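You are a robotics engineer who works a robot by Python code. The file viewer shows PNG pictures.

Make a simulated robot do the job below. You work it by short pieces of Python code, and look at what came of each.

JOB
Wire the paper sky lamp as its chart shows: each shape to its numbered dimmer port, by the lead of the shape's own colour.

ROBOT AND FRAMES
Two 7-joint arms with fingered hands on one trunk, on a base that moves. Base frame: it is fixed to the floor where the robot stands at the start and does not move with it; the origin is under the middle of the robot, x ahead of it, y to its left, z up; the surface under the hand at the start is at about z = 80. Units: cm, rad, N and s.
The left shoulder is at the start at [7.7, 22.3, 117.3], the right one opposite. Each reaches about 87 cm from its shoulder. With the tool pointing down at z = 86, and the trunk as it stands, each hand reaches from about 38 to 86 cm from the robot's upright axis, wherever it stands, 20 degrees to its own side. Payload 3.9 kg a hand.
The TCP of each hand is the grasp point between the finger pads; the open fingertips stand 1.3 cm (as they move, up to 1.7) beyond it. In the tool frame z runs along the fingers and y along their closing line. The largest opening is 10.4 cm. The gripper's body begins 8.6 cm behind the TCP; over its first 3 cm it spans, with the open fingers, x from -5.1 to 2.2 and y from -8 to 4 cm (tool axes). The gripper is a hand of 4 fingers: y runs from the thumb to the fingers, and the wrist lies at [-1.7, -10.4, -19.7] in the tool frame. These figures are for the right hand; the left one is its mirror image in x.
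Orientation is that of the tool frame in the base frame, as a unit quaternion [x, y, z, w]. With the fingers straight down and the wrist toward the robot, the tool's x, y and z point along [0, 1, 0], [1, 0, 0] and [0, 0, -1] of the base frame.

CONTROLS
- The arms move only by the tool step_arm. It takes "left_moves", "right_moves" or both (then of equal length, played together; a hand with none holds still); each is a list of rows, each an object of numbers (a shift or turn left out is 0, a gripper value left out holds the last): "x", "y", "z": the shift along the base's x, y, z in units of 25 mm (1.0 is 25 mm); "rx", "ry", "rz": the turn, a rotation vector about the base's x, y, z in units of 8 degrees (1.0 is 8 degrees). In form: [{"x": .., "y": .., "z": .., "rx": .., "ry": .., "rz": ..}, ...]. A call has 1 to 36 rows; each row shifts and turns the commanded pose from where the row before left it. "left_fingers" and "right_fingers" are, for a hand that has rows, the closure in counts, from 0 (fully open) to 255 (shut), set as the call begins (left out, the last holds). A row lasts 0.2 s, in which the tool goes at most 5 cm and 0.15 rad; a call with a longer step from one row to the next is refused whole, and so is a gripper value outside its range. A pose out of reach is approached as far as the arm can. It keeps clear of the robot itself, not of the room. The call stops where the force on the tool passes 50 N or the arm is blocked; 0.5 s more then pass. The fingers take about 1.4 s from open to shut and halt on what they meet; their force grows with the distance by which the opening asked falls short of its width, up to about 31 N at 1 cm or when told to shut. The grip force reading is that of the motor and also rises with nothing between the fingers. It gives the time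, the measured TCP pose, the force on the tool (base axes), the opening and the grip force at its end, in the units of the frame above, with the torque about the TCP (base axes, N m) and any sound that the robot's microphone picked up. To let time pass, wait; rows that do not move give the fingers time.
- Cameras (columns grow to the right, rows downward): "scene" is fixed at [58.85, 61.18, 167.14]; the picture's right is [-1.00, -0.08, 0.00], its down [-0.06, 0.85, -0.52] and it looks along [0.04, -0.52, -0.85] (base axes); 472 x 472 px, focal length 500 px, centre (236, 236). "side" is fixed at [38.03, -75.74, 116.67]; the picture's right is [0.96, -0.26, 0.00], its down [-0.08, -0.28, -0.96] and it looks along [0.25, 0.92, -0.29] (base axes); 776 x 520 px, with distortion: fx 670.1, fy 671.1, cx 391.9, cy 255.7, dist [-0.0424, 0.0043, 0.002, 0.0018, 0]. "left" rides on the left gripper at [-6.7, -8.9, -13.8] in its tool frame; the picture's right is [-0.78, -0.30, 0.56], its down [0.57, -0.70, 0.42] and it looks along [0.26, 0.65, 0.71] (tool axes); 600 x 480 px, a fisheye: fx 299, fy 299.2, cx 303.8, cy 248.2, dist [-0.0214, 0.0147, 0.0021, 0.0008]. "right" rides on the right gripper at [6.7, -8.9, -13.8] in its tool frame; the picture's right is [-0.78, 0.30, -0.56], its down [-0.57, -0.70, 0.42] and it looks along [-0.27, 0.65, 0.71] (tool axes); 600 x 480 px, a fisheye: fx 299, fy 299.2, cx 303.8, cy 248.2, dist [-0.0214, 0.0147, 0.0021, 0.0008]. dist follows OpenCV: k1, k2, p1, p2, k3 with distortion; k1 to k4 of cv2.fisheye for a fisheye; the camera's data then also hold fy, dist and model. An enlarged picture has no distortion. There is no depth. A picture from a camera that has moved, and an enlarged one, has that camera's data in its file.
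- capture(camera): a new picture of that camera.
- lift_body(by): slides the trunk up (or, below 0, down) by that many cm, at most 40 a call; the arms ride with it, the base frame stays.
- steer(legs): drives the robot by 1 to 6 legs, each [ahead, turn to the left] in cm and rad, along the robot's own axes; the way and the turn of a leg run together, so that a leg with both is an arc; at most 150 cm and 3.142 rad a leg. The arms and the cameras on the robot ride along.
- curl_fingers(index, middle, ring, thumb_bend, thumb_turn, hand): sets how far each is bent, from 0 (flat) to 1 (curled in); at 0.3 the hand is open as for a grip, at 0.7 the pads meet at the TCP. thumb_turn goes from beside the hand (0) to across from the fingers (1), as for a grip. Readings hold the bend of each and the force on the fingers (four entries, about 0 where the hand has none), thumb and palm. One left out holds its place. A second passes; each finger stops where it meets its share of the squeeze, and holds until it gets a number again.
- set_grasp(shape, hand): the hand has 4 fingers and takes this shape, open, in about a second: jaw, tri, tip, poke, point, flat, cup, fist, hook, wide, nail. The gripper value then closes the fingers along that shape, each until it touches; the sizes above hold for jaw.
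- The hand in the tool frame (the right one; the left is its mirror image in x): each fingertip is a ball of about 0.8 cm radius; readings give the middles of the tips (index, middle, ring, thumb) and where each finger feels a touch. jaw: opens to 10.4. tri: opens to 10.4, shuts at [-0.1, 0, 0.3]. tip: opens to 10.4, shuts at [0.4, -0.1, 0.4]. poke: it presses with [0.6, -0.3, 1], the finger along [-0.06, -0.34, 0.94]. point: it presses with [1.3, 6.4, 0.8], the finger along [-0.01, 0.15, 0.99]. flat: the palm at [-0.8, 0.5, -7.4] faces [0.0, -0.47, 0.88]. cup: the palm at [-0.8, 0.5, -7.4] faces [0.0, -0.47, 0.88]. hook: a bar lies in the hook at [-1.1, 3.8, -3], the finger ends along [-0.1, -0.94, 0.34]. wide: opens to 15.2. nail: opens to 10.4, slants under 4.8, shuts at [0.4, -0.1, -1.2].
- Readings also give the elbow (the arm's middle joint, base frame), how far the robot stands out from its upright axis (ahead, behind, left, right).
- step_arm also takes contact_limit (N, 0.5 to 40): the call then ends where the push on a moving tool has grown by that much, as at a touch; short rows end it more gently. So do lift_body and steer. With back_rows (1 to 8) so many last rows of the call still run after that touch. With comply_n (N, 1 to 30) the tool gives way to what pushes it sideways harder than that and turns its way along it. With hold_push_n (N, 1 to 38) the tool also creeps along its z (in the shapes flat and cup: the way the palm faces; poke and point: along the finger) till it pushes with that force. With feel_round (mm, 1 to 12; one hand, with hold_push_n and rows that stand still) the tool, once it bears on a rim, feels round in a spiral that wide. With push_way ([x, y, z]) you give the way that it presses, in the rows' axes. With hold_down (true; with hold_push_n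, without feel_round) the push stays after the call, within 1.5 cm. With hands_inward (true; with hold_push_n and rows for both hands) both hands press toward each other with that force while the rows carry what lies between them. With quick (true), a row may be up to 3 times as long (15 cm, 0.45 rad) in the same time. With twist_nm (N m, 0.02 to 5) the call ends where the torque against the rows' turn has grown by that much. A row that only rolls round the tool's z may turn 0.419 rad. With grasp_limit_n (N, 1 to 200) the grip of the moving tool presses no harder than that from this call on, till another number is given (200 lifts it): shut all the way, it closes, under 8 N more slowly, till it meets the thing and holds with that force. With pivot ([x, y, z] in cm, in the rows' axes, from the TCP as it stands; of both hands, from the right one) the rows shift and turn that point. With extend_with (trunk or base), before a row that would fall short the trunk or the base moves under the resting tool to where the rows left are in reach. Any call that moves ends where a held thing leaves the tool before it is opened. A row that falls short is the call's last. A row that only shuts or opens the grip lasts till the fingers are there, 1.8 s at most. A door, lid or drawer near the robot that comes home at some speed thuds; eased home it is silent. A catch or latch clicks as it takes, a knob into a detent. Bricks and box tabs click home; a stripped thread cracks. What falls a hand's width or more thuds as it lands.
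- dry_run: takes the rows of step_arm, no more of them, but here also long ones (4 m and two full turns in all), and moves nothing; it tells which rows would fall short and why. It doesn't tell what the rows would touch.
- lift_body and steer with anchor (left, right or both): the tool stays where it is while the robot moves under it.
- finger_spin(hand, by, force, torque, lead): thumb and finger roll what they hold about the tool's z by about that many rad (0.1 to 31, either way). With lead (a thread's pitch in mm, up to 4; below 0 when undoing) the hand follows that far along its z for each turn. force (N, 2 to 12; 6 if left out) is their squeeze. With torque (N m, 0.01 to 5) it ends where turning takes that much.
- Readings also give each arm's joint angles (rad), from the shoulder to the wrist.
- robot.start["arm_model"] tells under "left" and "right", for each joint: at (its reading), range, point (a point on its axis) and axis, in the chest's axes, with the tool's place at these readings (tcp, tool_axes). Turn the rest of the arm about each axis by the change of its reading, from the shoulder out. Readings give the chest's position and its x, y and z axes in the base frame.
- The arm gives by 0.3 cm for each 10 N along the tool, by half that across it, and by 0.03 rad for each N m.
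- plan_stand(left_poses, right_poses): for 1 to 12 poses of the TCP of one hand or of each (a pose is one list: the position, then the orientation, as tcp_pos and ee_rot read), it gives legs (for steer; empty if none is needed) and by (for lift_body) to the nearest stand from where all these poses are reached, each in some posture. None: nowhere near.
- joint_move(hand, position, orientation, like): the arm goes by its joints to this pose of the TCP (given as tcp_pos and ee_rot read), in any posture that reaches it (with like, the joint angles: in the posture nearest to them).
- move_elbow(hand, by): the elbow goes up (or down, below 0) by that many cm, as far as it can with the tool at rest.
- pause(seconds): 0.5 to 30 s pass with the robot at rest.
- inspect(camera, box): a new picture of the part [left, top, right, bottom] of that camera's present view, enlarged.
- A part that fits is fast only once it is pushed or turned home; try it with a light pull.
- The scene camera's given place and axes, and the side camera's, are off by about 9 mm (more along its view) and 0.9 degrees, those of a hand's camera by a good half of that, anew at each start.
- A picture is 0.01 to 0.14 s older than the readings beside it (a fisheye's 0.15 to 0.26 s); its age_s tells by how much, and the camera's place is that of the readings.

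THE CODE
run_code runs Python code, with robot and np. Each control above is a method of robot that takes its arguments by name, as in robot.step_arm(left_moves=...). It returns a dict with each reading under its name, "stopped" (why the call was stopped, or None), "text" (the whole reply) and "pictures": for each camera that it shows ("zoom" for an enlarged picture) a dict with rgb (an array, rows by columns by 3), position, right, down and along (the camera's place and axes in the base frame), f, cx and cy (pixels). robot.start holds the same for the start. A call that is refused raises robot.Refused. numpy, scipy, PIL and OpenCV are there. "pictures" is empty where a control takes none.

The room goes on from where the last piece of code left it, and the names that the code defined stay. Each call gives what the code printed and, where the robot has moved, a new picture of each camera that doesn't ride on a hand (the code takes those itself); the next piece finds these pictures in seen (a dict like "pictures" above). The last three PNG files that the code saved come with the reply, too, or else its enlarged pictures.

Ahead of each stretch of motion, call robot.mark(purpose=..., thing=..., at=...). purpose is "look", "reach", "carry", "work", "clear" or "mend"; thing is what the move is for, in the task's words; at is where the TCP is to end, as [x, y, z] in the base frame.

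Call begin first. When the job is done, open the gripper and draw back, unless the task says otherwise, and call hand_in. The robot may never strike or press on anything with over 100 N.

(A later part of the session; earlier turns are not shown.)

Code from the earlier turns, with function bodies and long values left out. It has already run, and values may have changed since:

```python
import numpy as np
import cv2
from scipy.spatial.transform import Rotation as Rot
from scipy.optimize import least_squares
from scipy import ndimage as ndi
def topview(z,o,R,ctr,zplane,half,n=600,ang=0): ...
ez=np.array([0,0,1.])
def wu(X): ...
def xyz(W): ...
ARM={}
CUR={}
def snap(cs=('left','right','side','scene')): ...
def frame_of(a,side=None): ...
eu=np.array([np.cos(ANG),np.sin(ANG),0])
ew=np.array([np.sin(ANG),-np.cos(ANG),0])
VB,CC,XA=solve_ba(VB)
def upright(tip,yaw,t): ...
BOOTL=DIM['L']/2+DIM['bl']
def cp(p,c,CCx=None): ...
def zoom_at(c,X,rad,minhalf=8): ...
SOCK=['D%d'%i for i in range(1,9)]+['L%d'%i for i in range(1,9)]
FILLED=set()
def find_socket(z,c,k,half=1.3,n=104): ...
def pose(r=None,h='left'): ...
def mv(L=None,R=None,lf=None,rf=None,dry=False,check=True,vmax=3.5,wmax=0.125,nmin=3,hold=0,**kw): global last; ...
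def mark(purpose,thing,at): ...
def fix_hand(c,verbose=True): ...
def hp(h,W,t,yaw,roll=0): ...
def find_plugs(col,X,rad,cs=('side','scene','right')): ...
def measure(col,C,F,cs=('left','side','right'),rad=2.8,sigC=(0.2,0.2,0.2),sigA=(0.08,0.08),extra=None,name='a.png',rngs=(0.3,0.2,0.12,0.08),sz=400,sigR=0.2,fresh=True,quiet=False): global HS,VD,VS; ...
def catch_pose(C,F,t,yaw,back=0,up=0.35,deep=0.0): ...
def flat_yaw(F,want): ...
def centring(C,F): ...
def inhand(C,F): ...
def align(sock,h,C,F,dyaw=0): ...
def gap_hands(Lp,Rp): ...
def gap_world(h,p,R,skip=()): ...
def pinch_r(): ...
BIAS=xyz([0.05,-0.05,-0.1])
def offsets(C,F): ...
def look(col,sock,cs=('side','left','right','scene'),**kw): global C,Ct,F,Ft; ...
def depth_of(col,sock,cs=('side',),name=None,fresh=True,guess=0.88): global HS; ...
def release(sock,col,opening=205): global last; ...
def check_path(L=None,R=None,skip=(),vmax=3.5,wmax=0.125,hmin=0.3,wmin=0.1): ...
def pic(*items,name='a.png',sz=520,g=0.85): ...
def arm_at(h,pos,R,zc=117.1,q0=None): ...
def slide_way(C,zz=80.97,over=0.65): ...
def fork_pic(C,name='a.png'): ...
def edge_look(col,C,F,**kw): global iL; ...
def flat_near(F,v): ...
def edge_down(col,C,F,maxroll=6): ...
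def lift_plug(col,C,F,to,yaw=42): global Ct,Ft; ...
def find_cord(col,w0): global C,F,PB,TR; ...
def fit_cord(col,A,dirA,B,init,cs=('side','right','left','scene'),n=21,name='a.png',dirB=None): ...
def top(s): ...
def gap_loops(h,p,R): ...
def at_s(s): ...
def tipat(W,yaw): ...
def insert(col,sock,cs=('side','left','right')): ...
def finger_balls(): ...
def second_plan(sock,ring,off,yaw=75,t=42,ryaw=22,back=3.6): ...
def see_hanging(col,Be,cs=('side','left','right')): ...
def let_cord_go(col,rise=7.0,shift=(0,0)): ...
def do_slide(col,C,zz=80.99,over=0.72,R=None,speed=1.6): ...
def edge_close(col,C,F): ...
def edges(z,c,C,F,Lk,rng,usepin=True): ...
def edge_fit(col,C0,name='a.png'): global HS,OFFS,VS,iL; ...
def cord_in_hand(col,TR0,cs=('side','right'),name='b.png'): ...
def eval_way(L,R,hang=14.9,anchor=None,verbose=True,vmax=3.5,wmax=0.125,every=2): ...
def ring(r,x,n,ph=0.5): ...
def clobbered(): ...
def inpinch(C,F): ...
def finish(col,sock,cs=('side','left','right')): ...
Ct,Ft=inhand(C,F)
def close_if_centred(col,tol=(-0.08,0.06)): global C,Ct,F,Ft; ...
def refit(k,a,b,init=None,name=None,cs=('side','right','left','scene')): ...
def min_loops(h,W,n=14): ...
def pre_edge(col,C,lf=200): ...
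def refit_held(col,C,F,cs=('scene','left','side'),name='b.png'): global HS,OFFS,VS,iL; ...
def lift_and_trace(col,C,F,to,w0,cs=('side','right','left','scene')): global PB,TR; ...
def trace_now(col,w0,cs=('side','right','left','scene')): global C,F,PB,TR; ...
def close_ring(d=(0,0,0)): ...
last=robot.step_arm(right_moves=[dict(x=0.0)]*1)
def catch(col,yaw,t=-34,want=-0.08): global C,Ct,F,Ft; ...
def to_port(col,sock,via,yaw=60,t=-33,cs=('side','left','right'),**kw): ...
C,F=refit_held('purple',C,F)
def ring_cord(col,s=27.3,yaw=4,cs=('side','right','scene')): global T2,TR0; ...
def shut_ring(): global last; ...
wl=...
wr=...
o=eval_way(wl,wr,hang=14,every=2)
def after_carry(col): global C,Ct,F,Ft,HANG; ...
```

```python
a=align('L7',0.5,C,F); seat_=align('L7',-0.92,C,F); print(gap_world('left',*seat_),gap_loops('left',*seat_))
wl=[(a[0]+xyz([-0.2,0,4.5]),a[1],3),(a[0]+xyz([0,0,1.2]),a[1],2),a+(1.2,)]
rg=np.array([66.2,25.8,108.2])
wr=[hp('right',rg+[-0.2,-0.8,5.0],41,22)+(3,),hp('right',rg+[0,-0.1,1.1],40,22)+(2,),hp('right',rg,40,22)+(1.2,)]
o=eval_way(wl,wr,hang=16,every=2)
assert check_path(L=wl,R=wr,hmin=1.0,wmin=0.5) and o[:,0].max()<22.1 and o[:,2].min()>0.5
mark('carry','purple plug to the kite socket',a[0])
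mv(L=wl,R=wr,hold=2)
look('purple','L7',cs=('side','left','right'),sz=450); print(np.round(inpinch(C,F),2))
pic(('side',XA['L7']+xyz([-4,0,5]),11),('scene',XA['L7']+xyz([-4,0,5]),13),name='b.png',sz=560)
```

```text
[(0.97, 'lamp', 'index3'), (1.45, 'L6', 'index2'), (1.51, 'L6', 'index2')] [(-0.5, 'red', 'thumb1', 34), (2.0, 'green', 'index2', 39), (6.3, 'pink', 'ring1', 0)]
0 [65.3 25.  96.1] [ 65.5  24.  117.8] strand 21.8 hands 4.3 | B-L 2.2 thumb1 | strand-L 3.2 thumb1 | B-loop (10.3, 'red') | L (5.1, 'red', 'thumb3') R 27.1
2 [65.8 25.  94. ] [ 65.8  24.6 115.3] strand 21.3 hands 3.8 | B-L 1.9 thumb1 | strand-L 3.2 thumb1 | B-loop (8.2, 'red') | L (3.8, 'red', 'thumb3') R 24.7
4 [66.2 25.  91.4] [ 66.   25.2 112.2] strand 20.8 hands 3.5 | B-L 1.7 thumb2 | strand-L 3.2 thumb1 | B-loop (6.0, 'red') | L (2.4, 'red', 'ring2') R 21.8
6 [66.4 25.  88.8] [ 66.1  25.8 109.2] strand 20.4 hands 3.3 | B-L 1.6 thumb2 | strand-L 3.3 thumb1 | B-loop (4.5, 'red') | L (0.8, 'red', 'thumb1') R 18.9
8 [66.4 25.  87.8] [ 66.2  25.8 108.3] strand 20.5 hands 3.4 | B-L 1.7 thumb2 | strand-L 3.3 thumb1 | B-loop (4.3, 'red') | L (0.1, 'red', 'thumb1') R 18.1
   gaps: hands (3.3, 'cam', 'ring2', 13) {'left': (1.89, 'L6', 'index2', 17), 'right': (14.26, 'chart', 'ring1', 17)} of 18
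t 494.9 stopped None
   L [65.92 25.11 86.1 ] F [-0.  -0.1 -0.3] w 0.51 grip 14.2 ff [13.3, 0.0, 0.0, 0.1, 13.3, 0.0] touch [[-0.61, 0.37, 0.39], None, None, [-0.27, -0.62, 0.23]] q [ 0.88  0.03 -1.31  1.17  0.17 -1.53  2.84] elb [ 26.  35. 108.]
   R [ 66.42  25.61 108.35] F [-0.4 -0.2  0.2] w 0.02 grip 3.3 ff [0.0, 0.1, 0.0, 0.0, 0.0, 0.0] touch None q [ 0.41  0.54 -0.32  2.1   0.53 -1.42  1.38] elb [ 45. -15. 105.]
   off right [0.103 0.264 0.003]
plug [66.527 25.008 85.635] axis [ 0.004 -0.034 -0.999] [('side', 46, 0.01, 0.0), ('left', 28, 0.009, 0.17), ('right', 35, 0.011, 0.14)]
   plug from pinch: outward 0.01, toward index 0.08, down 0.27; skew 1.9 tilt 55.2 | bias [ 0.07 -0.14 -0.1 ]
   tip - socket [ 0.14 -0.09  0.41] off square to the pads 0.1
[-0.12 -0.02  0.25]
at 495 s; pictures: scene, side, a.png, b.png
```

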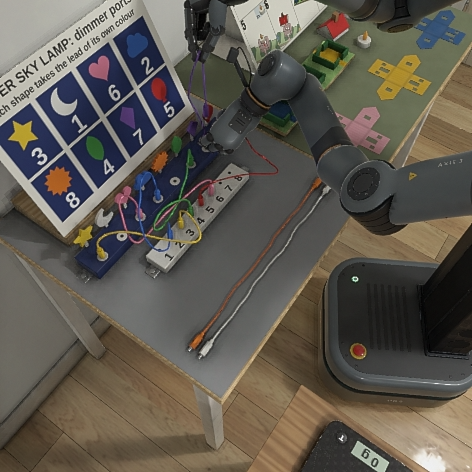

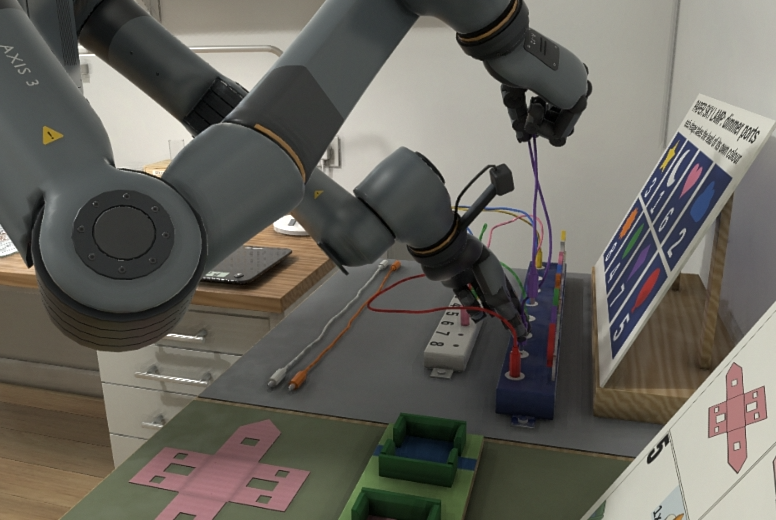

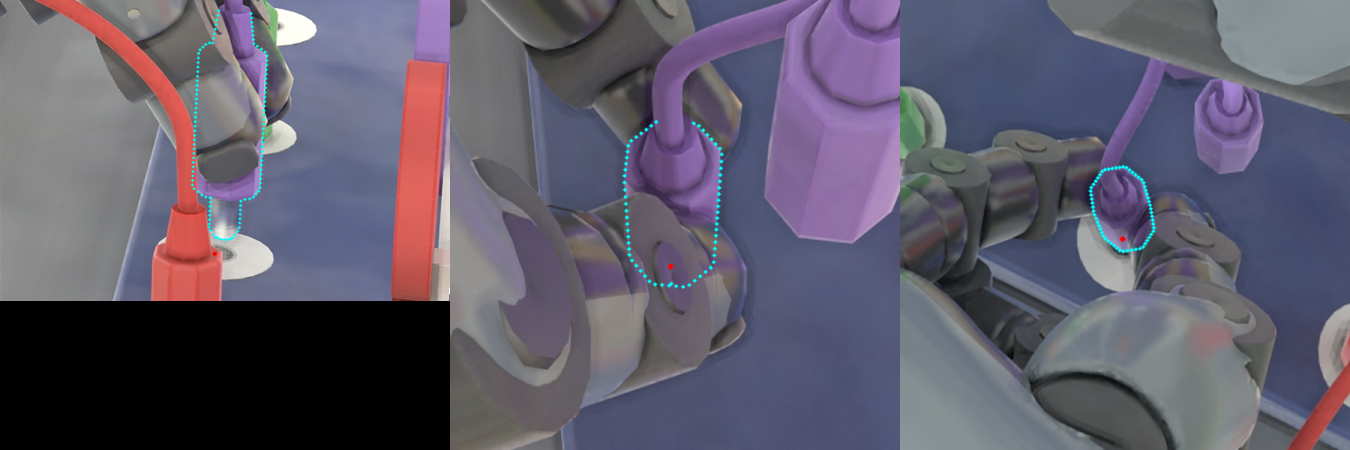

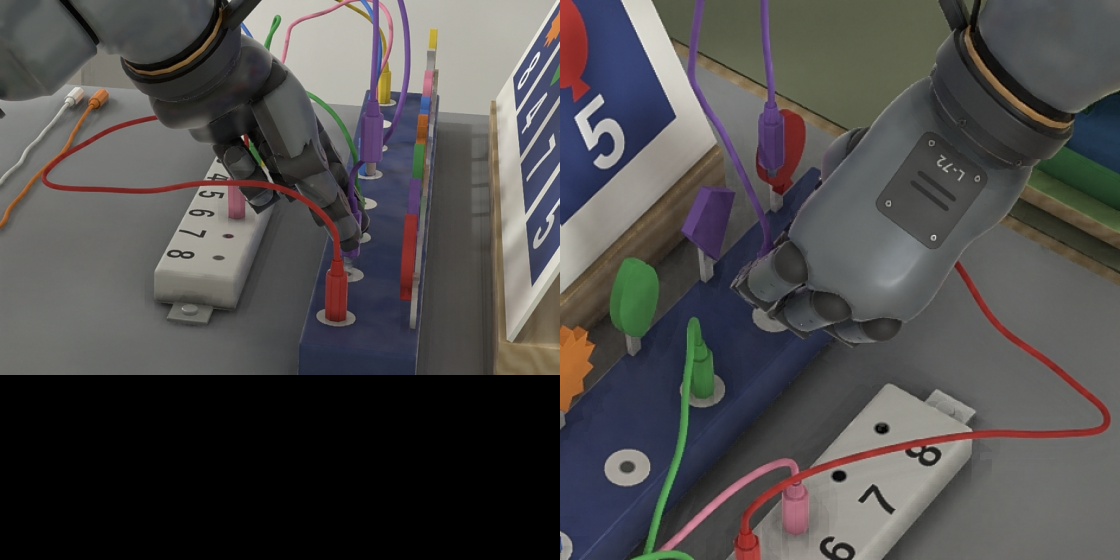

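```python
RRING=[1.2]
def find_ring(z,c,k,half=2.0,n=200,free_r=False,rng=0.5):
    o,R=cp(z,c); X=XA[k]; im=cv2.GaussianBlur(topview(z,o,R,X,X[2],half,n,0).astype(np.float32),(0,0),1.0); s=(n-1)/(2*half); c0=(n-1)/2
    rr=np.arange(RRING[0]-rng-0.2,RRING[0]+rng+0.2,0.02); pts=[]
    for a in np.radians(np.arange(0,360,4)):
        pr=np.stack([ndi.map_coordinates(im[...,ch],[c0+rr*s*np.sin(a),c0+rr*s*np.cos(a)],order=1) for ch in range(3)],1)
        g=pr[:,0]+pr[:,1]; d=np.full(len(rr),-1.0); d[10:-10]=g[7:-13]-g[13:-7]; i=d.argmax()
        if i<=10 or i>=len(rr)-11: continue
        ins,out=pr[i-9:i-4].mean(0),pr[i+5:i+10].mean(0)
        if not(out[2]>1.22*out[0] and out[2]>1.18*out[1] and abs(out[1]-out[0])<0.25*out[0] and ins[0]>1.5*out[0] and ins[0]>0.8*ins[2] and ins[0]<1.25*ins[2] and abs(ins[0]-ins[1])<0.1*ins[0] and ins[0]>70): continue
        mid=(ins[0]+ins[1]+out[0]+out[1])/2; seg=g[i-6:i+7]; j=np.where((seg[:-1]>=mid)&(seg[1:]<mid))[0]
        if len(j)!=1: continue
        j=j[0]; r=rr[i-6+j]+0.02*(seg[j]-mid)/(seg[j]-seg[j+1]); pts.append((r*np.cos(a),r*np.sin(a)))
    if len(pts)<14: return None
    pts=np.array(pts); f=lambda v:(np.linalg.norm(pts-v[:2],axis=1)-(v[2] if free_r else RRING[0]))/0.02
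    sol=least_squares(lambda v:np.r_[f(v),(v[2]-RRING[0])*0.01],[0,0,RRING[0]],loss='cauchy'); v=sol.x; good=np.abs(f(v))<2.5
    if good.sum()<14: return None
    Nn=pts[good]-v[:2]; Nn/=np.linalg.norm(Nn,axis=1)[:,None]; ev=np.linalg.eigvalsh(Nn.T@Nn)[0]
    if ev<2.0: return None
    P=X+np.array([-v[1],-v[0],0]); d=R.T@(P-o)
    return d/np.linalg.norm(d),P-X,int(good.sum()),round(float(v[2]),3),round(float(ev),1)
for c_ in ('scene','side','left','right'):
    for k in ['L%d'%i for i in range(1,9)]:
        o_,R_=cp(CUR[c_],c_); d_=R_.T@(XA[k]-o_)
        if d_[2]/np.linalg.norm(d_)<0.45: continue
        z=zoom_at(c_,XA[k],2.6)
        if z is None: continue
        f_=find_ring(z,c_,k,free_r=True); h_=find_socket(z,c_,k) if k not in FILLED else None
        if f_: print(c_,k,wu(f_[1]).round(2),f_[2:],None if h_ is None else wu(h_[1]).round(2))
```

```text
scene L1 [-0.01  0.01  0.  ] (68, 1.052, 26.8) None
scene L2 [-0.02  0.01  0.  ] (53, 1.05, 22.5) [0. 0. 0.]
scene L3 [-0.01  0.01  0.  ] (60, 1.052, 19.9) None
scene L4 [-0.02  0.01  0.  ] (69, 1.053, 27.3) None
scene L5 [-0.02  0.01  0.  ] (90, 1.05, 45.0) [-0.01 -0.    0.  ]
scene L6 [-0.02  0.01  0.  ] (42, 1.054, 19.9) None
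scene L7 [-0.03  0.01  0.  ] (37, 1.056, 14.8) None
side L1 [-0.02 -0.08  0.  ] (37, 1.064, 14.9) None
side L2 [-0.02 -0.08  0.  ] (17, 1.052, 6.2) None
side L3 [-0.03 -0.06  0.  ] (18, 1.067, 2.1) None
side L4 [-0.02 -0.04  0.  ] (44, 1.065, 21.4) None
side L5 [-0.01 -0.04  0.  ] (38, 1.052, 15.4) None
side L6 [-0.02 -0.01  0.  ] (29, 1.067, 8.1) None
side L7 [-0.01 -0.01  0.  ] (38, 1.054, 15.4) None
side L8 [-0.01 -0.02  0.  ] (44, 1.052, 7.9) None
left L1 [-0.17  0.1   0.  ] (37, 1.061, 15.3) None
left L2 [-0.16  0.05  0.  ] (43, 1.06, 15.5) None
left L3 [-0.17  0.01  0.  ] (58, 1.055, 16.6) None
left L4 [-0.17 -0.01  0.  ] (69, 1.053, 26.8) None
left L5 [-0.17 -0.02  0.  ] (74, 1.048, 30.0) None
left L6 [-0.2  -0.02  0.  ] (26, 1.079, 4.4) None
left L8 [-0.16  0.03  0.  ] (83, 1.042, 38.4) None
right L1 [-0.01 -0.02  0.  ] (53, 1.054, 16.1) None
right L2 [-0.01 -0.01  0.  ] (65, 1.05, 25.6) [-0.  0.  0.]
right L3 [-0.01 -0.    0.  ] (70, 1.053, 27.9) None
right L4 [-0.01 -0.    0.  ] (61, 1.055, 21.6) None
right L5 [-0.01 -0.01  0.  ] (73, 1.051, 29.9) [-0. -0.  0.]
right L6 [-0.   -0.01  0.  ] (43, 1.054, 7.3) None
right L7 [-0.02 -0.01  0.  ] (31, 1.026, 9.8) None
right L8 [-0.   -0.04  0.  ] (68, 1.054, 24.4) None
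at 495 s; pictures: 5183_zoom.png, 5184_zoom.png, 5185_zoom.png
```

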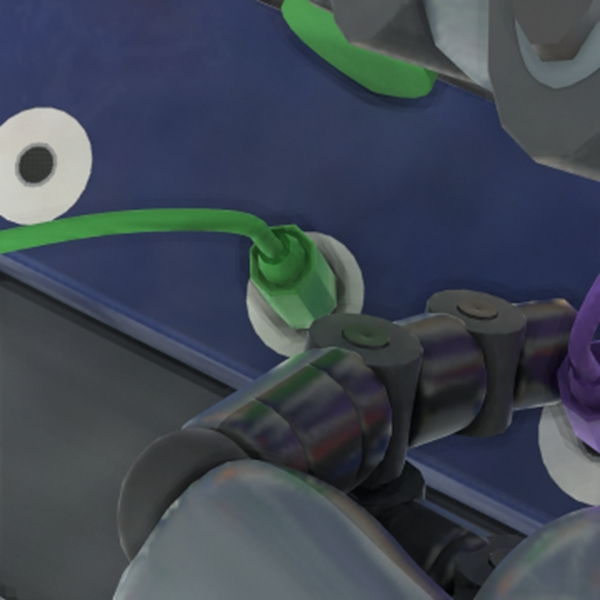

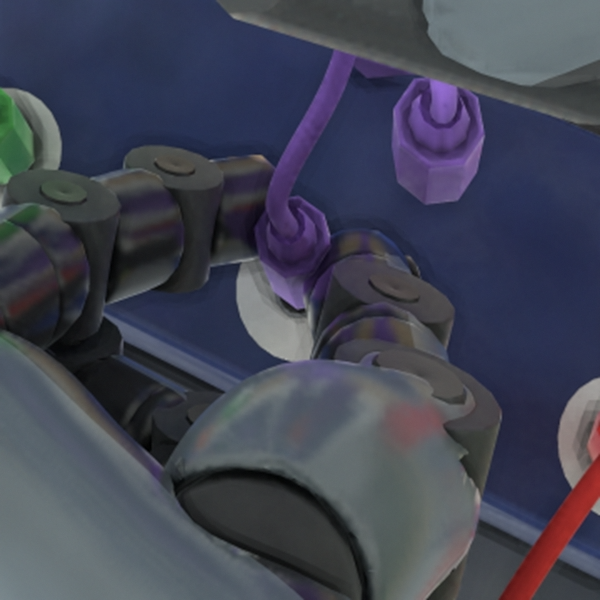

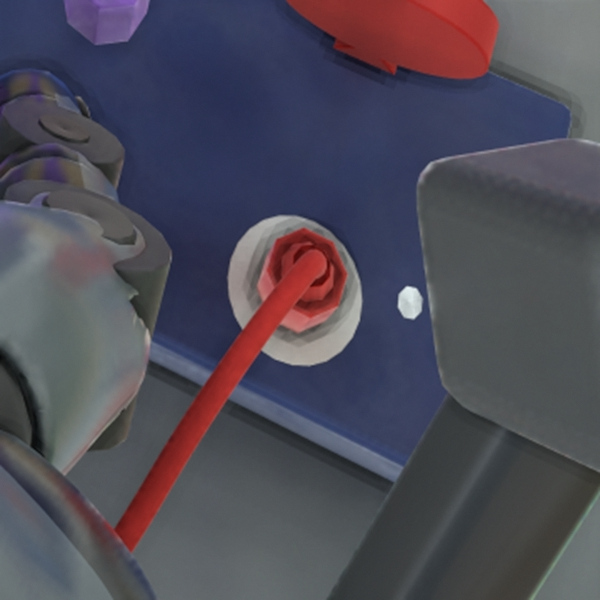

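```python
RRING[0]=1.052
def fix_hand(c,verbose=True):
    p=CUR[c]=dict(CUR[c]); p.pop('fix',None); o,R=cp(p,c); ob=[]
    for k in SOCK:
        if k in FILLED and k[0]=='D': continue
        d=R.T@(XA[k]-o)
        if d[2]/np.linalg.norm(d)<0.45: continue
        z=zoom_at(c,XA[k],2.4)
        if z is None: continue
        f=find_socket(z,c,k) if k not in FILLED else None
        if f is None and k[0]=='L':
            f=find_ring(z,c,k)
            if f is not None:
                if f[4]<5: continue
                d=R.T@(XA[k]+f[1]+0.012*ew-o); f=(d/np.linalg.norm(d),f[1])
        if f is not None: ob.append((k,f[0],f[1]))
    def ps(v): return o+v[:3],Rot.from_rotvec(v[3:]).as_matrix()@R
    def res(v):
        o2,R2=ps(v); r=[v/np.array([.2,.2,.2,.004,.004,.004])]
        for k,d,_ in ob: r.append(np.cross(XA[k]-o2,R2@d)/0.015)
        return np.concatenate(r)
    s=least_squares(res,np.zeros(6),loss='soft_l1',f_scale=2); p['fix']=ps(s.x)
    if verbose: print(c,'fix',[k for k,_,_ in ob],wu(s.x[:3]),np.degrees(s.x[3:]).round(2),'cost',round(s.cost,1))
    return len(ob)
fix_hand('left'); fix_hand('right')
look('purple','L7',cs=('side','left','right'),sz=450); print(np.round(inpinch(C,F),2))
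```

```text
left fix ['L1', 'L2', 'L3', 'L4', 'L5', 'L8'] [0.123 0.04  0.125] [-0.22  0.06 -0.02] cost 1.1
right fix ['L1', 'L2', 'L3', 'L4', 'L5', 'L6', 'L7', 'L8'] [ 0.164 -0.073 -0.133] [ 0.   -0.17 -0.1 ] cost 1.5
plug [66.54  24.962 85.655] axis [ 0.003 -0.036 -0.999] [('side', 45, 0.009, 0.0), ('left', 30, 0.011, 0.02), ('right', 36, 0.009, 0.02)]
   plug from pinch: outward -0.12, toward index 0.05, down 0.36; skew 1.8 tilt 55.1 | bias [ 0.21 -0.17  0.01]
   tip - socket [ 0.15 -0.14  0.42] off square to the pads 0.0
[-0.12  0.04  0.36]
at 495 s; pictures: a.png
```

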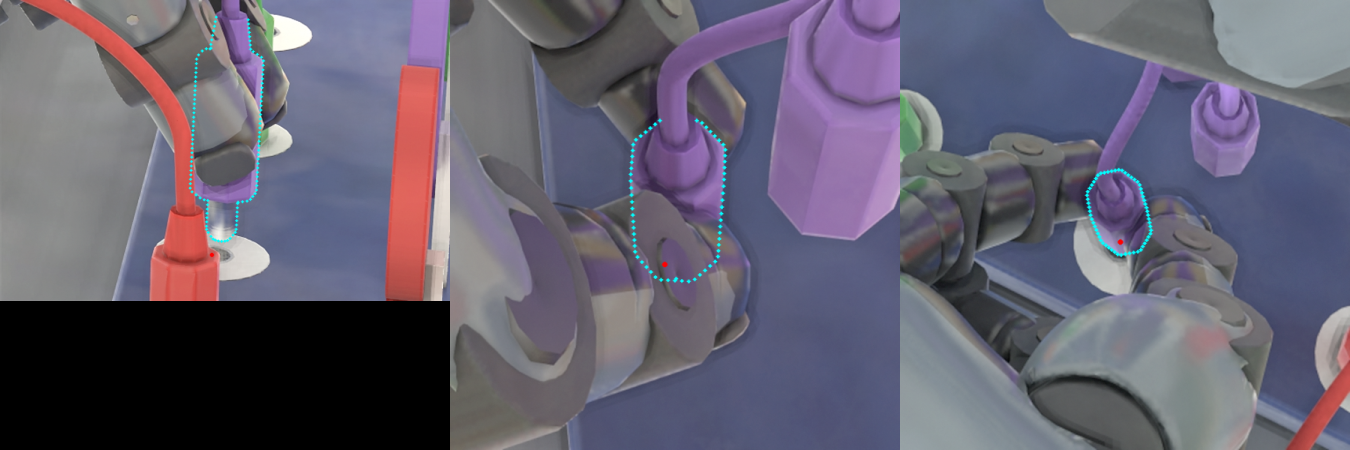

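```python
insert('purple','L7'); print(last['right_mean force'],np.linalg.norm(top('L7')-pinch_r()))
```

```text
t 496.4 stopped None
   L [65.72 25.19 85.5 ] F [ 0.7 -0.4  3. ] w 0.51 grip 13.3 ff [13.7, 0.1, 0.0, 0.0, 13.9, 0.0] touch [[-0.56, 0.42, 0.37], None, None, [-0.18, -0.61, 0.32]] q [ 0.88  0.01 -1.34  1.14  0.15 -1.53  2.84] elb [ 26.  34. 108.]
plug [66.337 25.027 85.039] axis [ 0.017 -0.006 -1.   ] [('side', 31, 0.008, 0.01), ('left', 31, 0.007, 0.02), ('right', 33, 0.007, 0.02)]
   plug from pinch: outward -0.13, toward index 0.05, down 0.34; skew 1.5 tilt 56.2 | bias [ 0.21 -0.2  -0.02]
   tip - socket [-0.02 -0.   -0.19] off square to the pads -0.3
   in the pinch [-0.12  0.04  0.34]
t 498.0 stopped None
   L [65.76 25.13 84.49] F [ 0.8  0.9 13. ] w 0.52 grip 17.6 ff [21.2, 0.0, 0.1, 0.0, 19.7, 0.0] touch [[-0.55, 0.37, 0.45], None, None, [-0.24, -0.64, 0.31]] q [ 0.87 -0.   -1.35  1.1   0.14 -1.5   2.85] elb [ 26.  33. 107.]
   > heard: snap
snap True depth 0.99
[0.31, -0.2, -0.21] 21.959474729157687
at 498 s; pictures: scene, side, a.png, b.png
```

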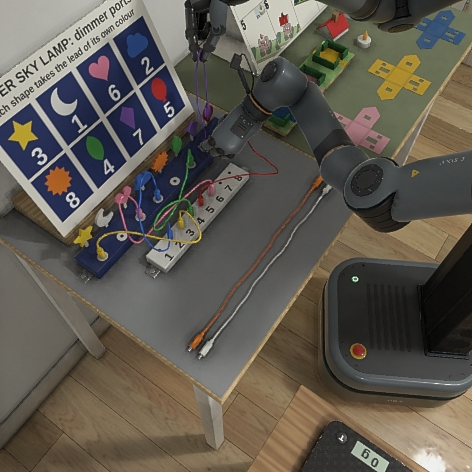

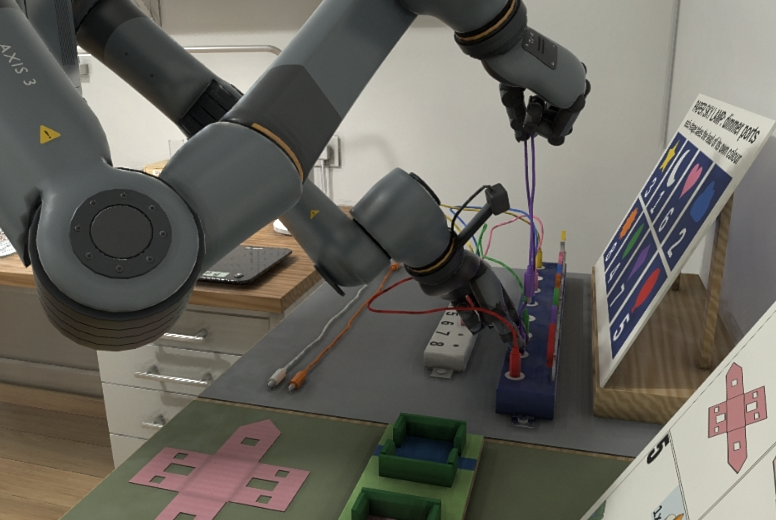

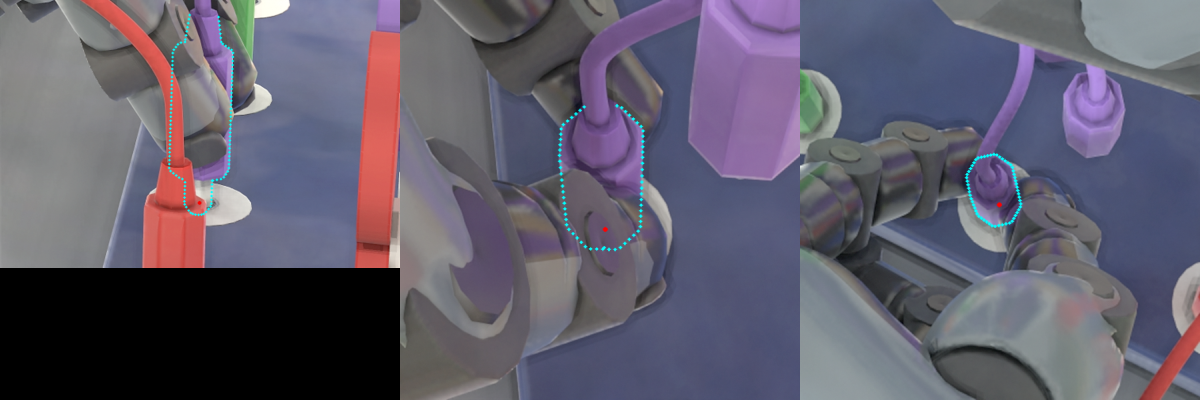

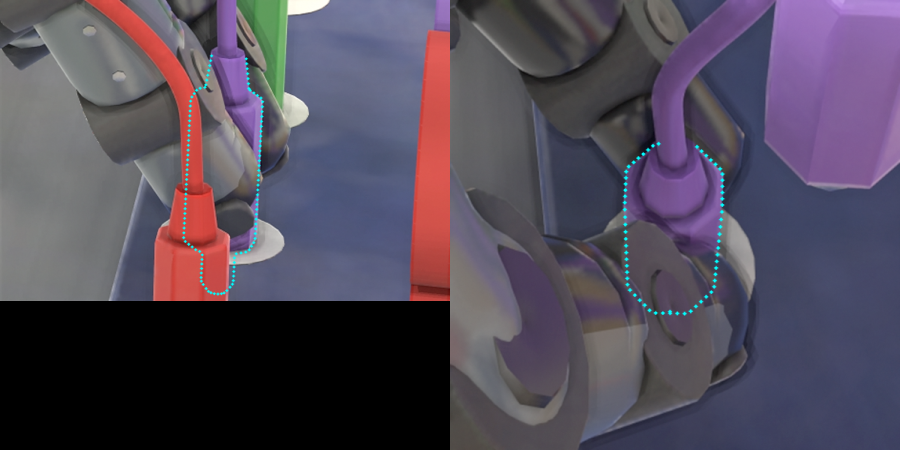

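```python
FILLED.add('L7')
release('L7','purple')
p,R=pose(); rg=np.array([58.5,29.5,106.2]); Be=xyz(rg)+xyz([1.5,-3.0,-16.0]); pre=catch_pose(Be,frame_of(-ez,eu),-34,88,back=3.4,up=0.6); r0=wu(pinch_r())
wl=[(p+xyz([-1.6,0.2,1.7]),R,1.5),(p+xyz([-4.8,0.8,4.8]),R,2.5),pre+(3.2,)]
wr=[hp('right',r0+[0,0.1,0],39,22)+(1.5,),hp('right',r0+[-2.2,1.4,-0.3],34,23)+(2.5,),hp('right',rg,28,24)+(3.2,)]
o=eval_way(wl,wr,hang=16,anchor='L7',every=1); print([gap_hands(catch_pose(Be,frame_of(-ez,eu),-34,y,up=0.45),wr[-1][:2]) for y in (70,85,100)])
assert check_path(L=wl,R=wr,skip=('L7',),hmin=1.0) and o[:,0].max()<22.2 and o[:,2].min()>0.4
mark('reach','purple lead, second plug',catch_pose(Be,frame_of(-ez,eu),-34,88)[0])
mv(L=wl,R=wr,lf=200,hold=7)
print(depth_of('purple','L7',cs=('side','left')))
C,F=see_hanging('purple',Be); print(wu(C-pinch_r()).round(2),flat_yaw(F,88)); centring(C,F)
pic(('side',xyz([59,28,93]),14),('scene',xyz([59,28,92]),16),name='b.png',sz=560)
```

```text
t 499.1 stopped None
   L [65.72 25.14 84.98] F [0.2 0.3 0.2] w 1.89 grip 0.1 ff [0.0, 0.1, 0.1, 0.1, 0.0, 0.0] touch None q [ 0.87  0.   -1.33  1.12  0.14 -1.52  2.84] elb [ 26.  34. 108.]
0 [66.4 25.  86.4] [ 66.2  26.  108.3] strand 21.9 hands 5.0 | B-L 2.8 thumb1 | strand-L 3.6 thumb1 | B-loop (4.5, 'red') | L (-0.6, 'red', 'thumb1') R 18.1
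1 [66.4 25.  86.4] [ 66.2  26.1 108.3] strand 22.0 hands 4.7 | B-L 2.9 thumb2 | strand-L 3.7 thumb1 | B-loop (4.5, 'red') | L (-0.4, 'red', 'thumb1') R 18.2
2 [66.4 25.  86.4] [ 65.9  26.4 108.3] strand 22.0 hands 4.4 | B-L 3.0 thumb2 | strand-L 3.8 thumb2 | B-loop (4.5, 'red') | L (0.2, 'red', 'thumb1') R 18.2
3 [66.4 25.  86.4] [ 65.1  26.8 108.2] strand 21.9 hands 4.1 | B-L 2.8 thumb3 | strand-L 4.0 thumb2 | B-loop (4.5, 'red') | L (1.1, 'red', 'thumb2') R 18.0
4 [66.4 25.  86.4] [ 64.3  27.3 108.1] strand 21.9 hands 3.9 | B-L 2.6 thumb3 | strand-L 4.2 thumb3 | B-loop (4.6, 'red') | L (1.8, 'red', 'thumb2') R 17.5
5 [66.4 25.  86.4] [ 63.1  27.8 107.8] strand 21.8 hands 3.8 | B-L 2.6 thumb3 | strand-L 4.7 thumb3 | B-loop (4.7, 'red') | L (2.0, 'red', 'thumb3') R 16.9
6 [66.4 25.  86.4] [ 61.6  28.4 107.3] strand 21.7 hands 3.7 | B-L 2.4 index3 | strand-L 5.6 thumb3 | B-loop (4.8, 'red') | L (2.0, 'red', 'ring1') R 16.2
7 [66.4 25.  86.4] [ 60.   29.  106.8] strand 21.7 hands 3.8 | B-L 2.1 index3 | strand-L 6.4 thumb3 | B-loop (4.9, 'red') | L (1.6, 'red', 'ring1') R 15.6
8 [66.4 25.  86.4] [ 58.9  29.4 106.5] strand 21.8 hands 3.6 | B-L 2.0 index3 | strand-L 6.9 thumb3 | B-loop (4.9, 'red') | L (1.6, 'red', 'ring1') R 15.3
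9 [66.4 25.  86.4] [ 58.4  29.6 106.3] strand 21.9 hands 3.5 | B-L 2.0 index3 | strand-L 7.1 thumb3 | B-loop (4.9, 'red') | L (1.7, 'red', 'ring1') R 15.2
[(2.9, 'cam', 'palmR'), (2.5, 'cam', 'palmR'), (2.1, 'cam', 'palmR')]
   gaps: hands (3.5, 'cam', 'palmR', 19) {'left': (1.18, 'lamp', 'thumb3', 0), 'right': (14.16, 'chart', 'ring1', 0)} of 20
t 502.6 stopped None
   L [55.95 26.64 91.11] F [-0.1 -0.1  0.1] w 2.18 grip 0.2 ff [0.0, 0.1, 0.0, 0.0, 0.0, 0.0] touch None q [ 0.7   0.22 -1.27  1.67  0.02 -1.89  2.82] elb [ 20.  39. 105.]
   R [ 58.66  29.1  106.5 ] F [ 0.1 -0.1 -0.4] w 0.02 grip 2.7 ff [0.0, 0.1, 0.0, 0.1, 0.0, 0.0] touch None q [ 0.5   0.49 -0.6   2.17  0.32 -1.63  1.5 ] elb [ 46. -11. 105.]
0.94
[(array([60.17, 26.39, 90.7 ]), 4)]
plug [60.142 26.4   90.54 ] axis [ 0.032  0.01  -0.999] [('side', 119, 0.017, 0.05), ('left', 58, 0.014, 0.05), ('right', 56, 0.004, 0.04)]
roll [('side', 44.9, 0.87, 0.08), ('left', 0.1, 0.89, 0.048), ('right', 1.3, 0.93, 0.025)] -> turn 0.0
[  1.66  -3.18 -15.8 ] 79.17777425900694
   plug from pinch: outward 3.48, toward index -0.05, down 0.48; skew 1.1 tilt 58.0 | bias [ 0.18 -0.1  -0.09]
at 503 s; pictures: scene, side, a.png, b.png
```

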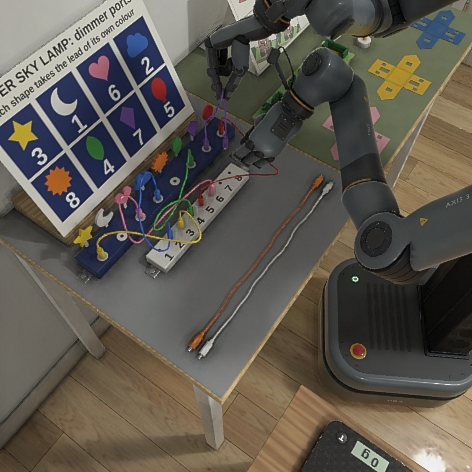

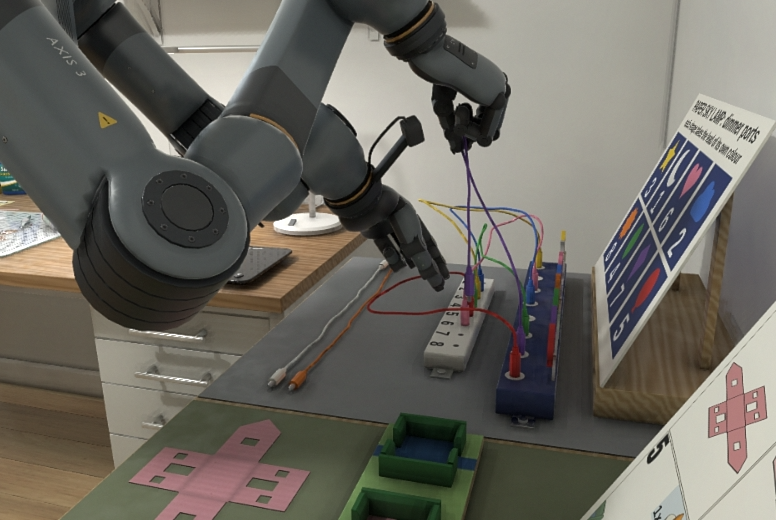

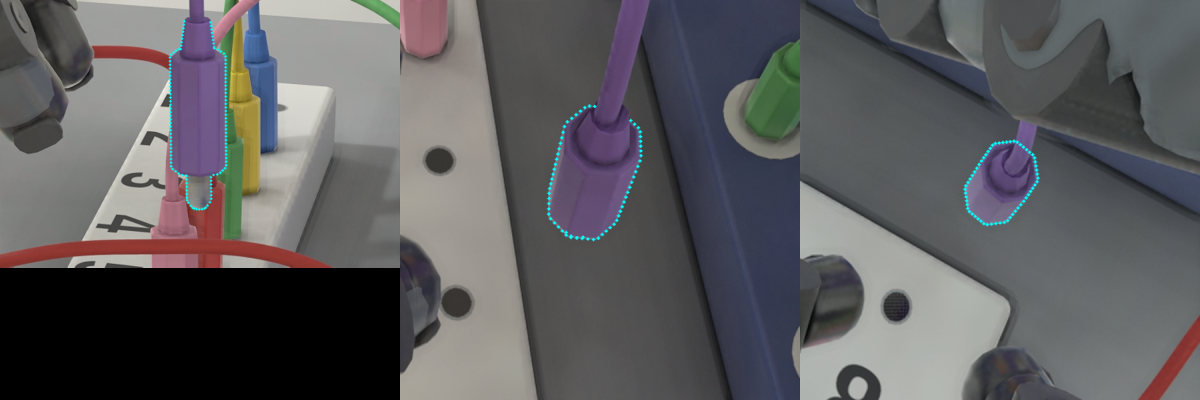

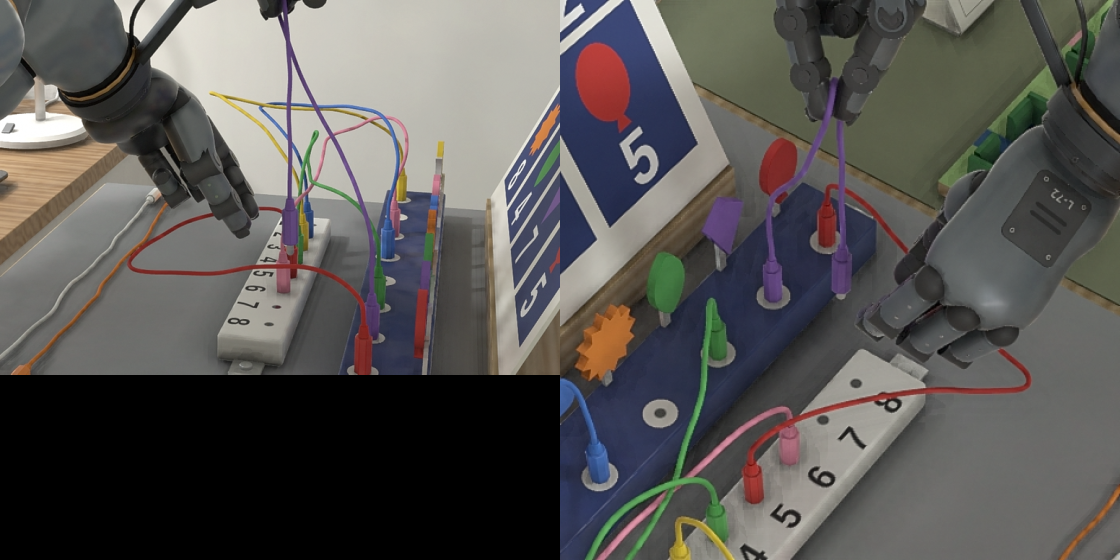

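```python
def catch(col,yaw,t=-34,want=-0.08,tol=(-0.22,0.03)):
    global C,F,Ct,Ft
    b=centring(C,F); fin=catch_pose(C,F,t,yaw,up=0.45,deep=-want); fin=(fin[0]-0.6*(b-BIAS),fin[1])
    assert check_path(L=[fin])
    mark('reach',col+' lead, second plug',fin[0])
    mv(L=[fin],vmax=2.0,hold=2)
    if close_if_centred(col,tol): return True
    do,dy,da,ow,y,a=offsets(C,F); do,dy,da=inpinch(C,F); p,R=pose()
    if abs(do)<0.8 and abs(dy)<0.8:
        d=do-want; mv(L=[(p+(d+0.05*np.sign(d))*ow+dy*y+(da-0.45)*a,R)],nmin=1,hold=1,check=False)
        return close_if_centred(col,tol)
yaw=flat_yaw(F,88); g_=gap_hands(catch_pose(C,F,-34,yaw,up=0.45),pose(None,'right')); print(g_); assert g_[0]>0.9
catch('purple',yaw,want=-0.06)
```

```text
(2.9, 'cam', 'palmR')
   plug from pinch: outward 3.48, toward index -0.05, down 0.48; skew 1.1 tilt 58.0 | bias [ 0.18 -0.1  -0.09]
   gaps: hands (2.9, 'cam', 'palmR', 6) {'left': (6.91, 'L7', 'thumb3', 7)} of 8
t 504.7 stopped None
   L [59.49 26.45 91.  ] F [ 0.1  0.2 -0.1] w 2.18 grip 0.1 ff [0.0, 0.0, 0.0, 0.1, 0.0, 0.1] touch None q [ 0.72  0.22 -1.26  1.61 -0.04 -1.72  2.7 ] elb [ 21.  39. 106.]
plug [60.11  26.439 90.468] axis [ 0.235 -0.05  -0.971] [('side', 26, 0.024, 0.04), ('left', 22, 0.021, 0.03), ('right', 45, 0.006, 0.04)]
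   in the pinch [-0.35  0.12  0.43]
NOT CLOSED
t 505.6 stopped None
   L [59.37 26.76 91.01] F [0.  0.7 0.1] w 2.18 grip 0.1 ff [0.1, 0.0, 0.0, 0.1, 0.1, 0.0] touch None q [ 0.71  0.23 -1.26  1.62 -0.04 -1.72  2.7 ] elb [ 21.  39. 105.]
plug [59.79  26.591 90.471] axis [ 0.016  0.015 -1.   ] [('side', 39, 0.008, 0.03), ('left', 46, 0.008, 0.04), ('right', 54, 0.003, 0.01)]
   in the pinch [-0.28  0.08  0.49]
NOT CLOSED
at 506 s; pictures: scene, side, b.png
```

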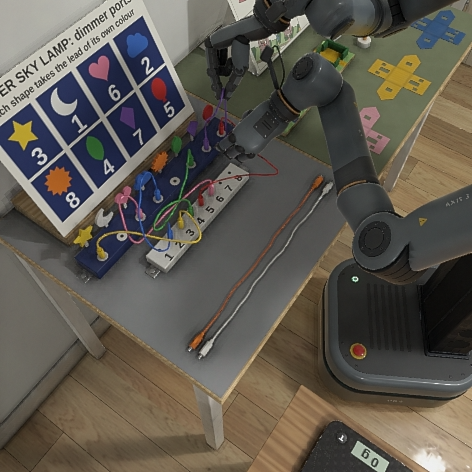

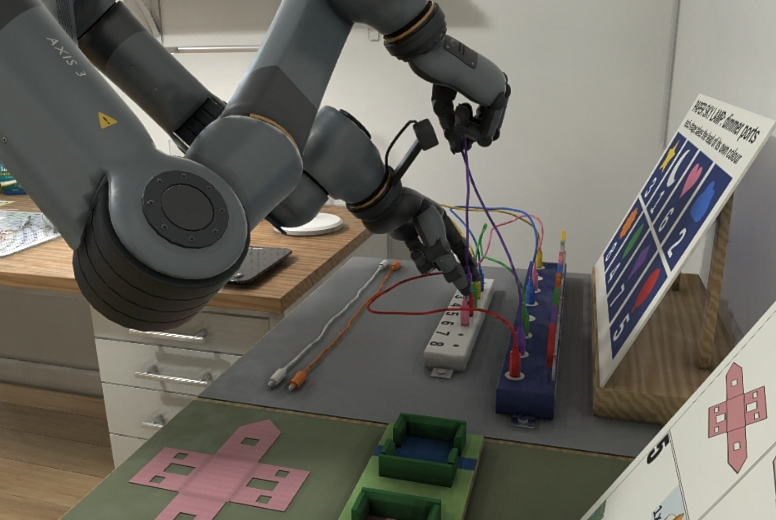

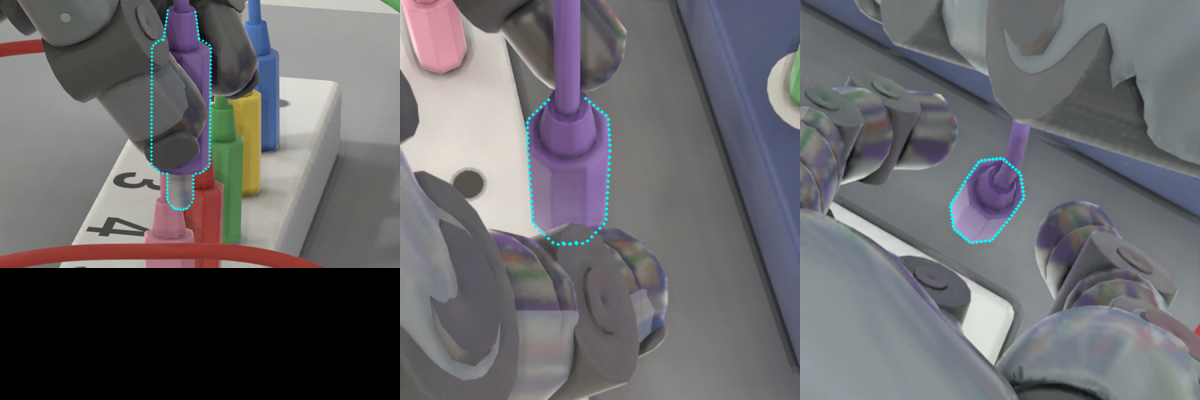

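```python
do,dy,da,ow,y_,a_=offsets(C,F); p,R=pose()
mv(L=[(p-0.3*ow+0.08*y_,R)],nmin=1,hold=1,check=False)
close_if_centred('purple',(-0.2,0.03))
```

```text
t 506.5 stopped None
   L [59.05 26.74 90.97] F [ 0.6 -0.1  0.6] w 2.18 grip 0.0 ff [0.0, 0.0, 0.0, 0.1, 0.1, 0.0] touch None q [ 0.7   0.24 -1.26  1.63 -0.04 -1.72  2.69] elb [ 21.  40. 105.]
plug [59.743 26.626 90.462] axis [ 0.012  0.014 -1.   ] [('side', 68, 0.011, 0.03), ('left', 51, 0.008, 0.04), ('right', 55, 0.003, 0.01)]
   in the pinch [0.02 0.01 0.46]
t 508.2 stopped None
   L [59.06 26.73 90.97] F [ 0.  -0.1  0.2] w 0.8 grip 13.7 ff [11.5, 0.1, 0.0, 0.0, 11.6, 0.0] touch [[-0.52, 0.32, 0.37], None, None, [-0.13, -0.63, 0.2]] q [ 0.7   0.24 -1.26  1.63 -0.04 -1.72  2.69] elb [ 21.  40. 105.]
   touch [[-0.52, 0.32, 0.37], None, None, [-0.13, -0.63, 0.2]]
plug [59.611 26.602 90.465] axis [ 0.033  0.094 -0.995] [('side', 72, 0.006, 0.02), ('left', 31, 0.009, 0.03), ('right', 33, 0.008, 0.01)]
   plug from pinch: outward -0.12, toward index -0.02, down 0.40; skew 4.3 tilt 55.0 | bias [ 0.15 -0.08 -0.01]
[-0.12 -0.05  0.43] [[-0.68, 0.82, 0.44], [1.05, -0.29, -5.32], [3.01, -0.69, -6.13], [0.16, -1.15, 0.15]]
at 508 s; pictures: scene, side, b.png, a.png
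```

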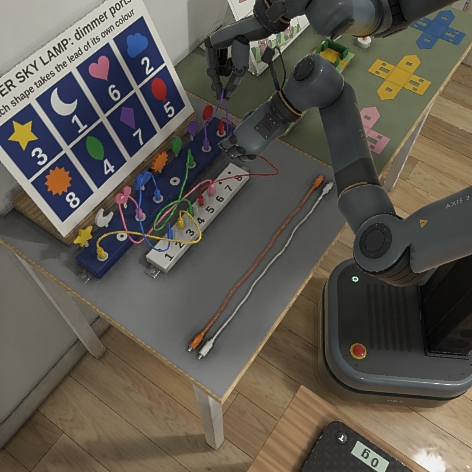

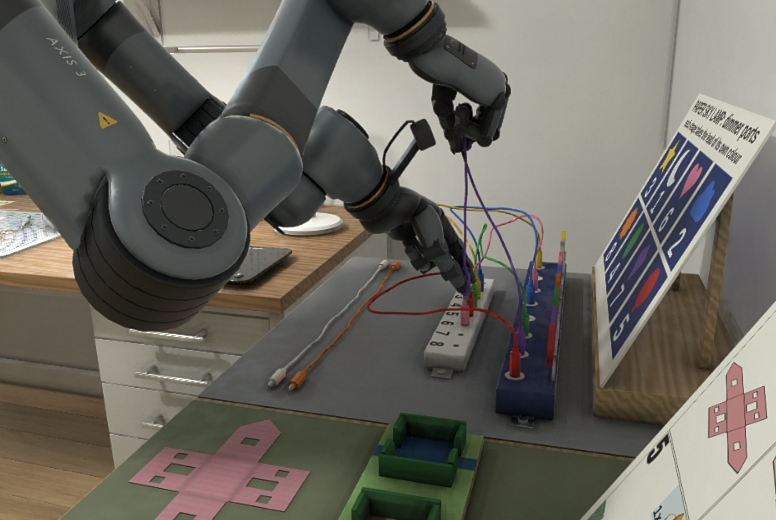

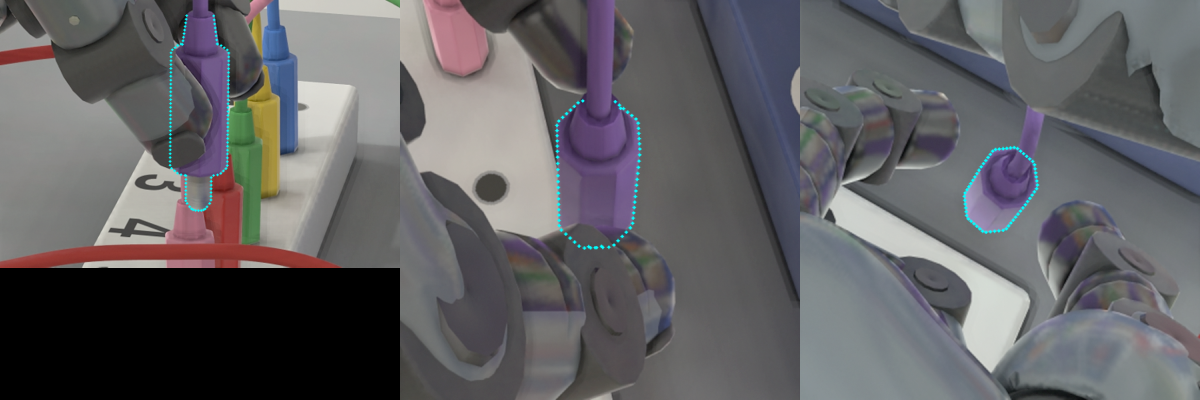

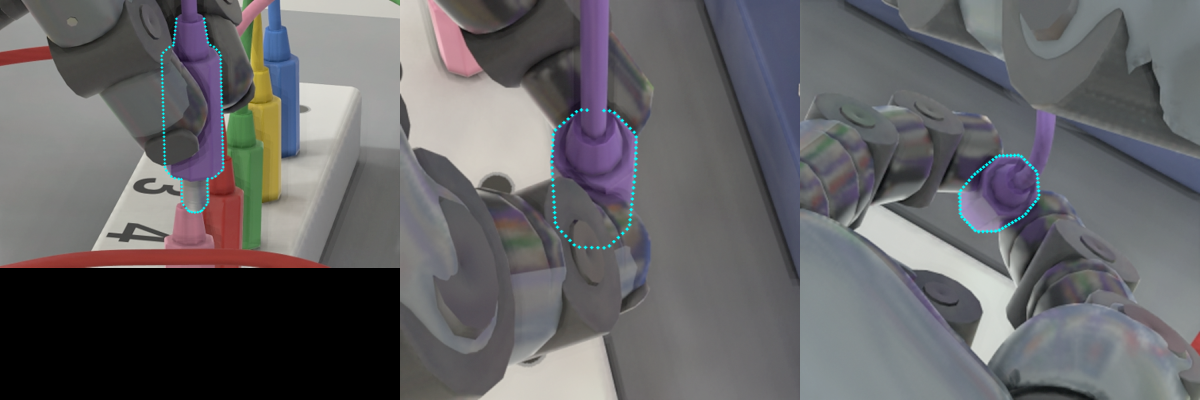

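```python
let_cord_go('purple',shift=(2.5,0.5))
for y_ in (90,95,100,105,110):
    g_=upright(XA['D7']-[0,0,0.92],y_,-33)
    wl=[upright(xyz([59.2,28.3,86.3]),(79+y_)/2+4,-33),upright(XA['D7']+xyz([0,-0.5,1.8]),y_,-33),upright(XA['D7']+[0,0,0.5],y_,-33),upright(XA['D7']-[0,0,1.7],y_,-33)]
    print(y_,gap_world('left',*g_)[:2],gap_loops('left',*g_)[:2],mv(L=wl,dry=True))
```

```text
t 511.2 stopped None
   R [ 61.1   29.4  113.41] F [-0.  -0.4 -0.7] w 5.85 grip 0.0 ff [0.1, 0.0, 0.0, 0.0, 0.1, 0.0] touch None q [ 0.68  0.48 -0.49  2.12  0.46 -1.75  1.46] elb [ 49.  -9. 108.]
t 511.2 stopped None
   L [59.06 26.72 90.97] F [ 0.5 -0.2  0.3] w 0.84 grip 13.7 ff [13.4, 0.0, 0.0, 0.0, 13.3, 0.0] touch [[-0.55, 0.33, 0.29], None, None, [-0.19, -0.73, 0.18]] q [ 0.7   0.24 -1.26  1.63 -0.04 -1.72  2.69] elb [ 21.  40. 105.]
6 rows; every row is in reach

90 [(-0.13, 'D6', 'index2'), (0.09, 'D6', 'index2')] [(-0.8, 'red', 'index1', 7), (0.5, 'pink', 'index2', 0)] True
6 rows; every row is in reach

95 [(0.12, 'D6', 'index2'), (0.35, 'D6', 'index2')] [(-1.2, 'red', 'palmR', 13), (0.7, 'pink', 'index2', 0)] True
7 rows; every row is in reach

100 [(0.33, 'D6', 'index3'), (0.58, 'D6', 'index3')] [(-1.5, 'red', 'palmM', 11), (1.0, 'pink', 'index2', 0)] True
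7 rows; every row is in reach

105 [(0.52, 'D6', 'index3'), (0.77, 'D6', 'index3')] [(-1.5, 'red', 'palmM', 12), (1.2, 'pink', 'index2', 0)] True
8 rows; every row is in reach

110 [(0.68, 'D6', 'index3'), (0.85, 'dimmer', 'index3')] [(-1.4, 'red', 'palmM', 12), (1.4, 'pink', 'index2', 0)] True
at 511 s; pictures: scene, side, a.png
```

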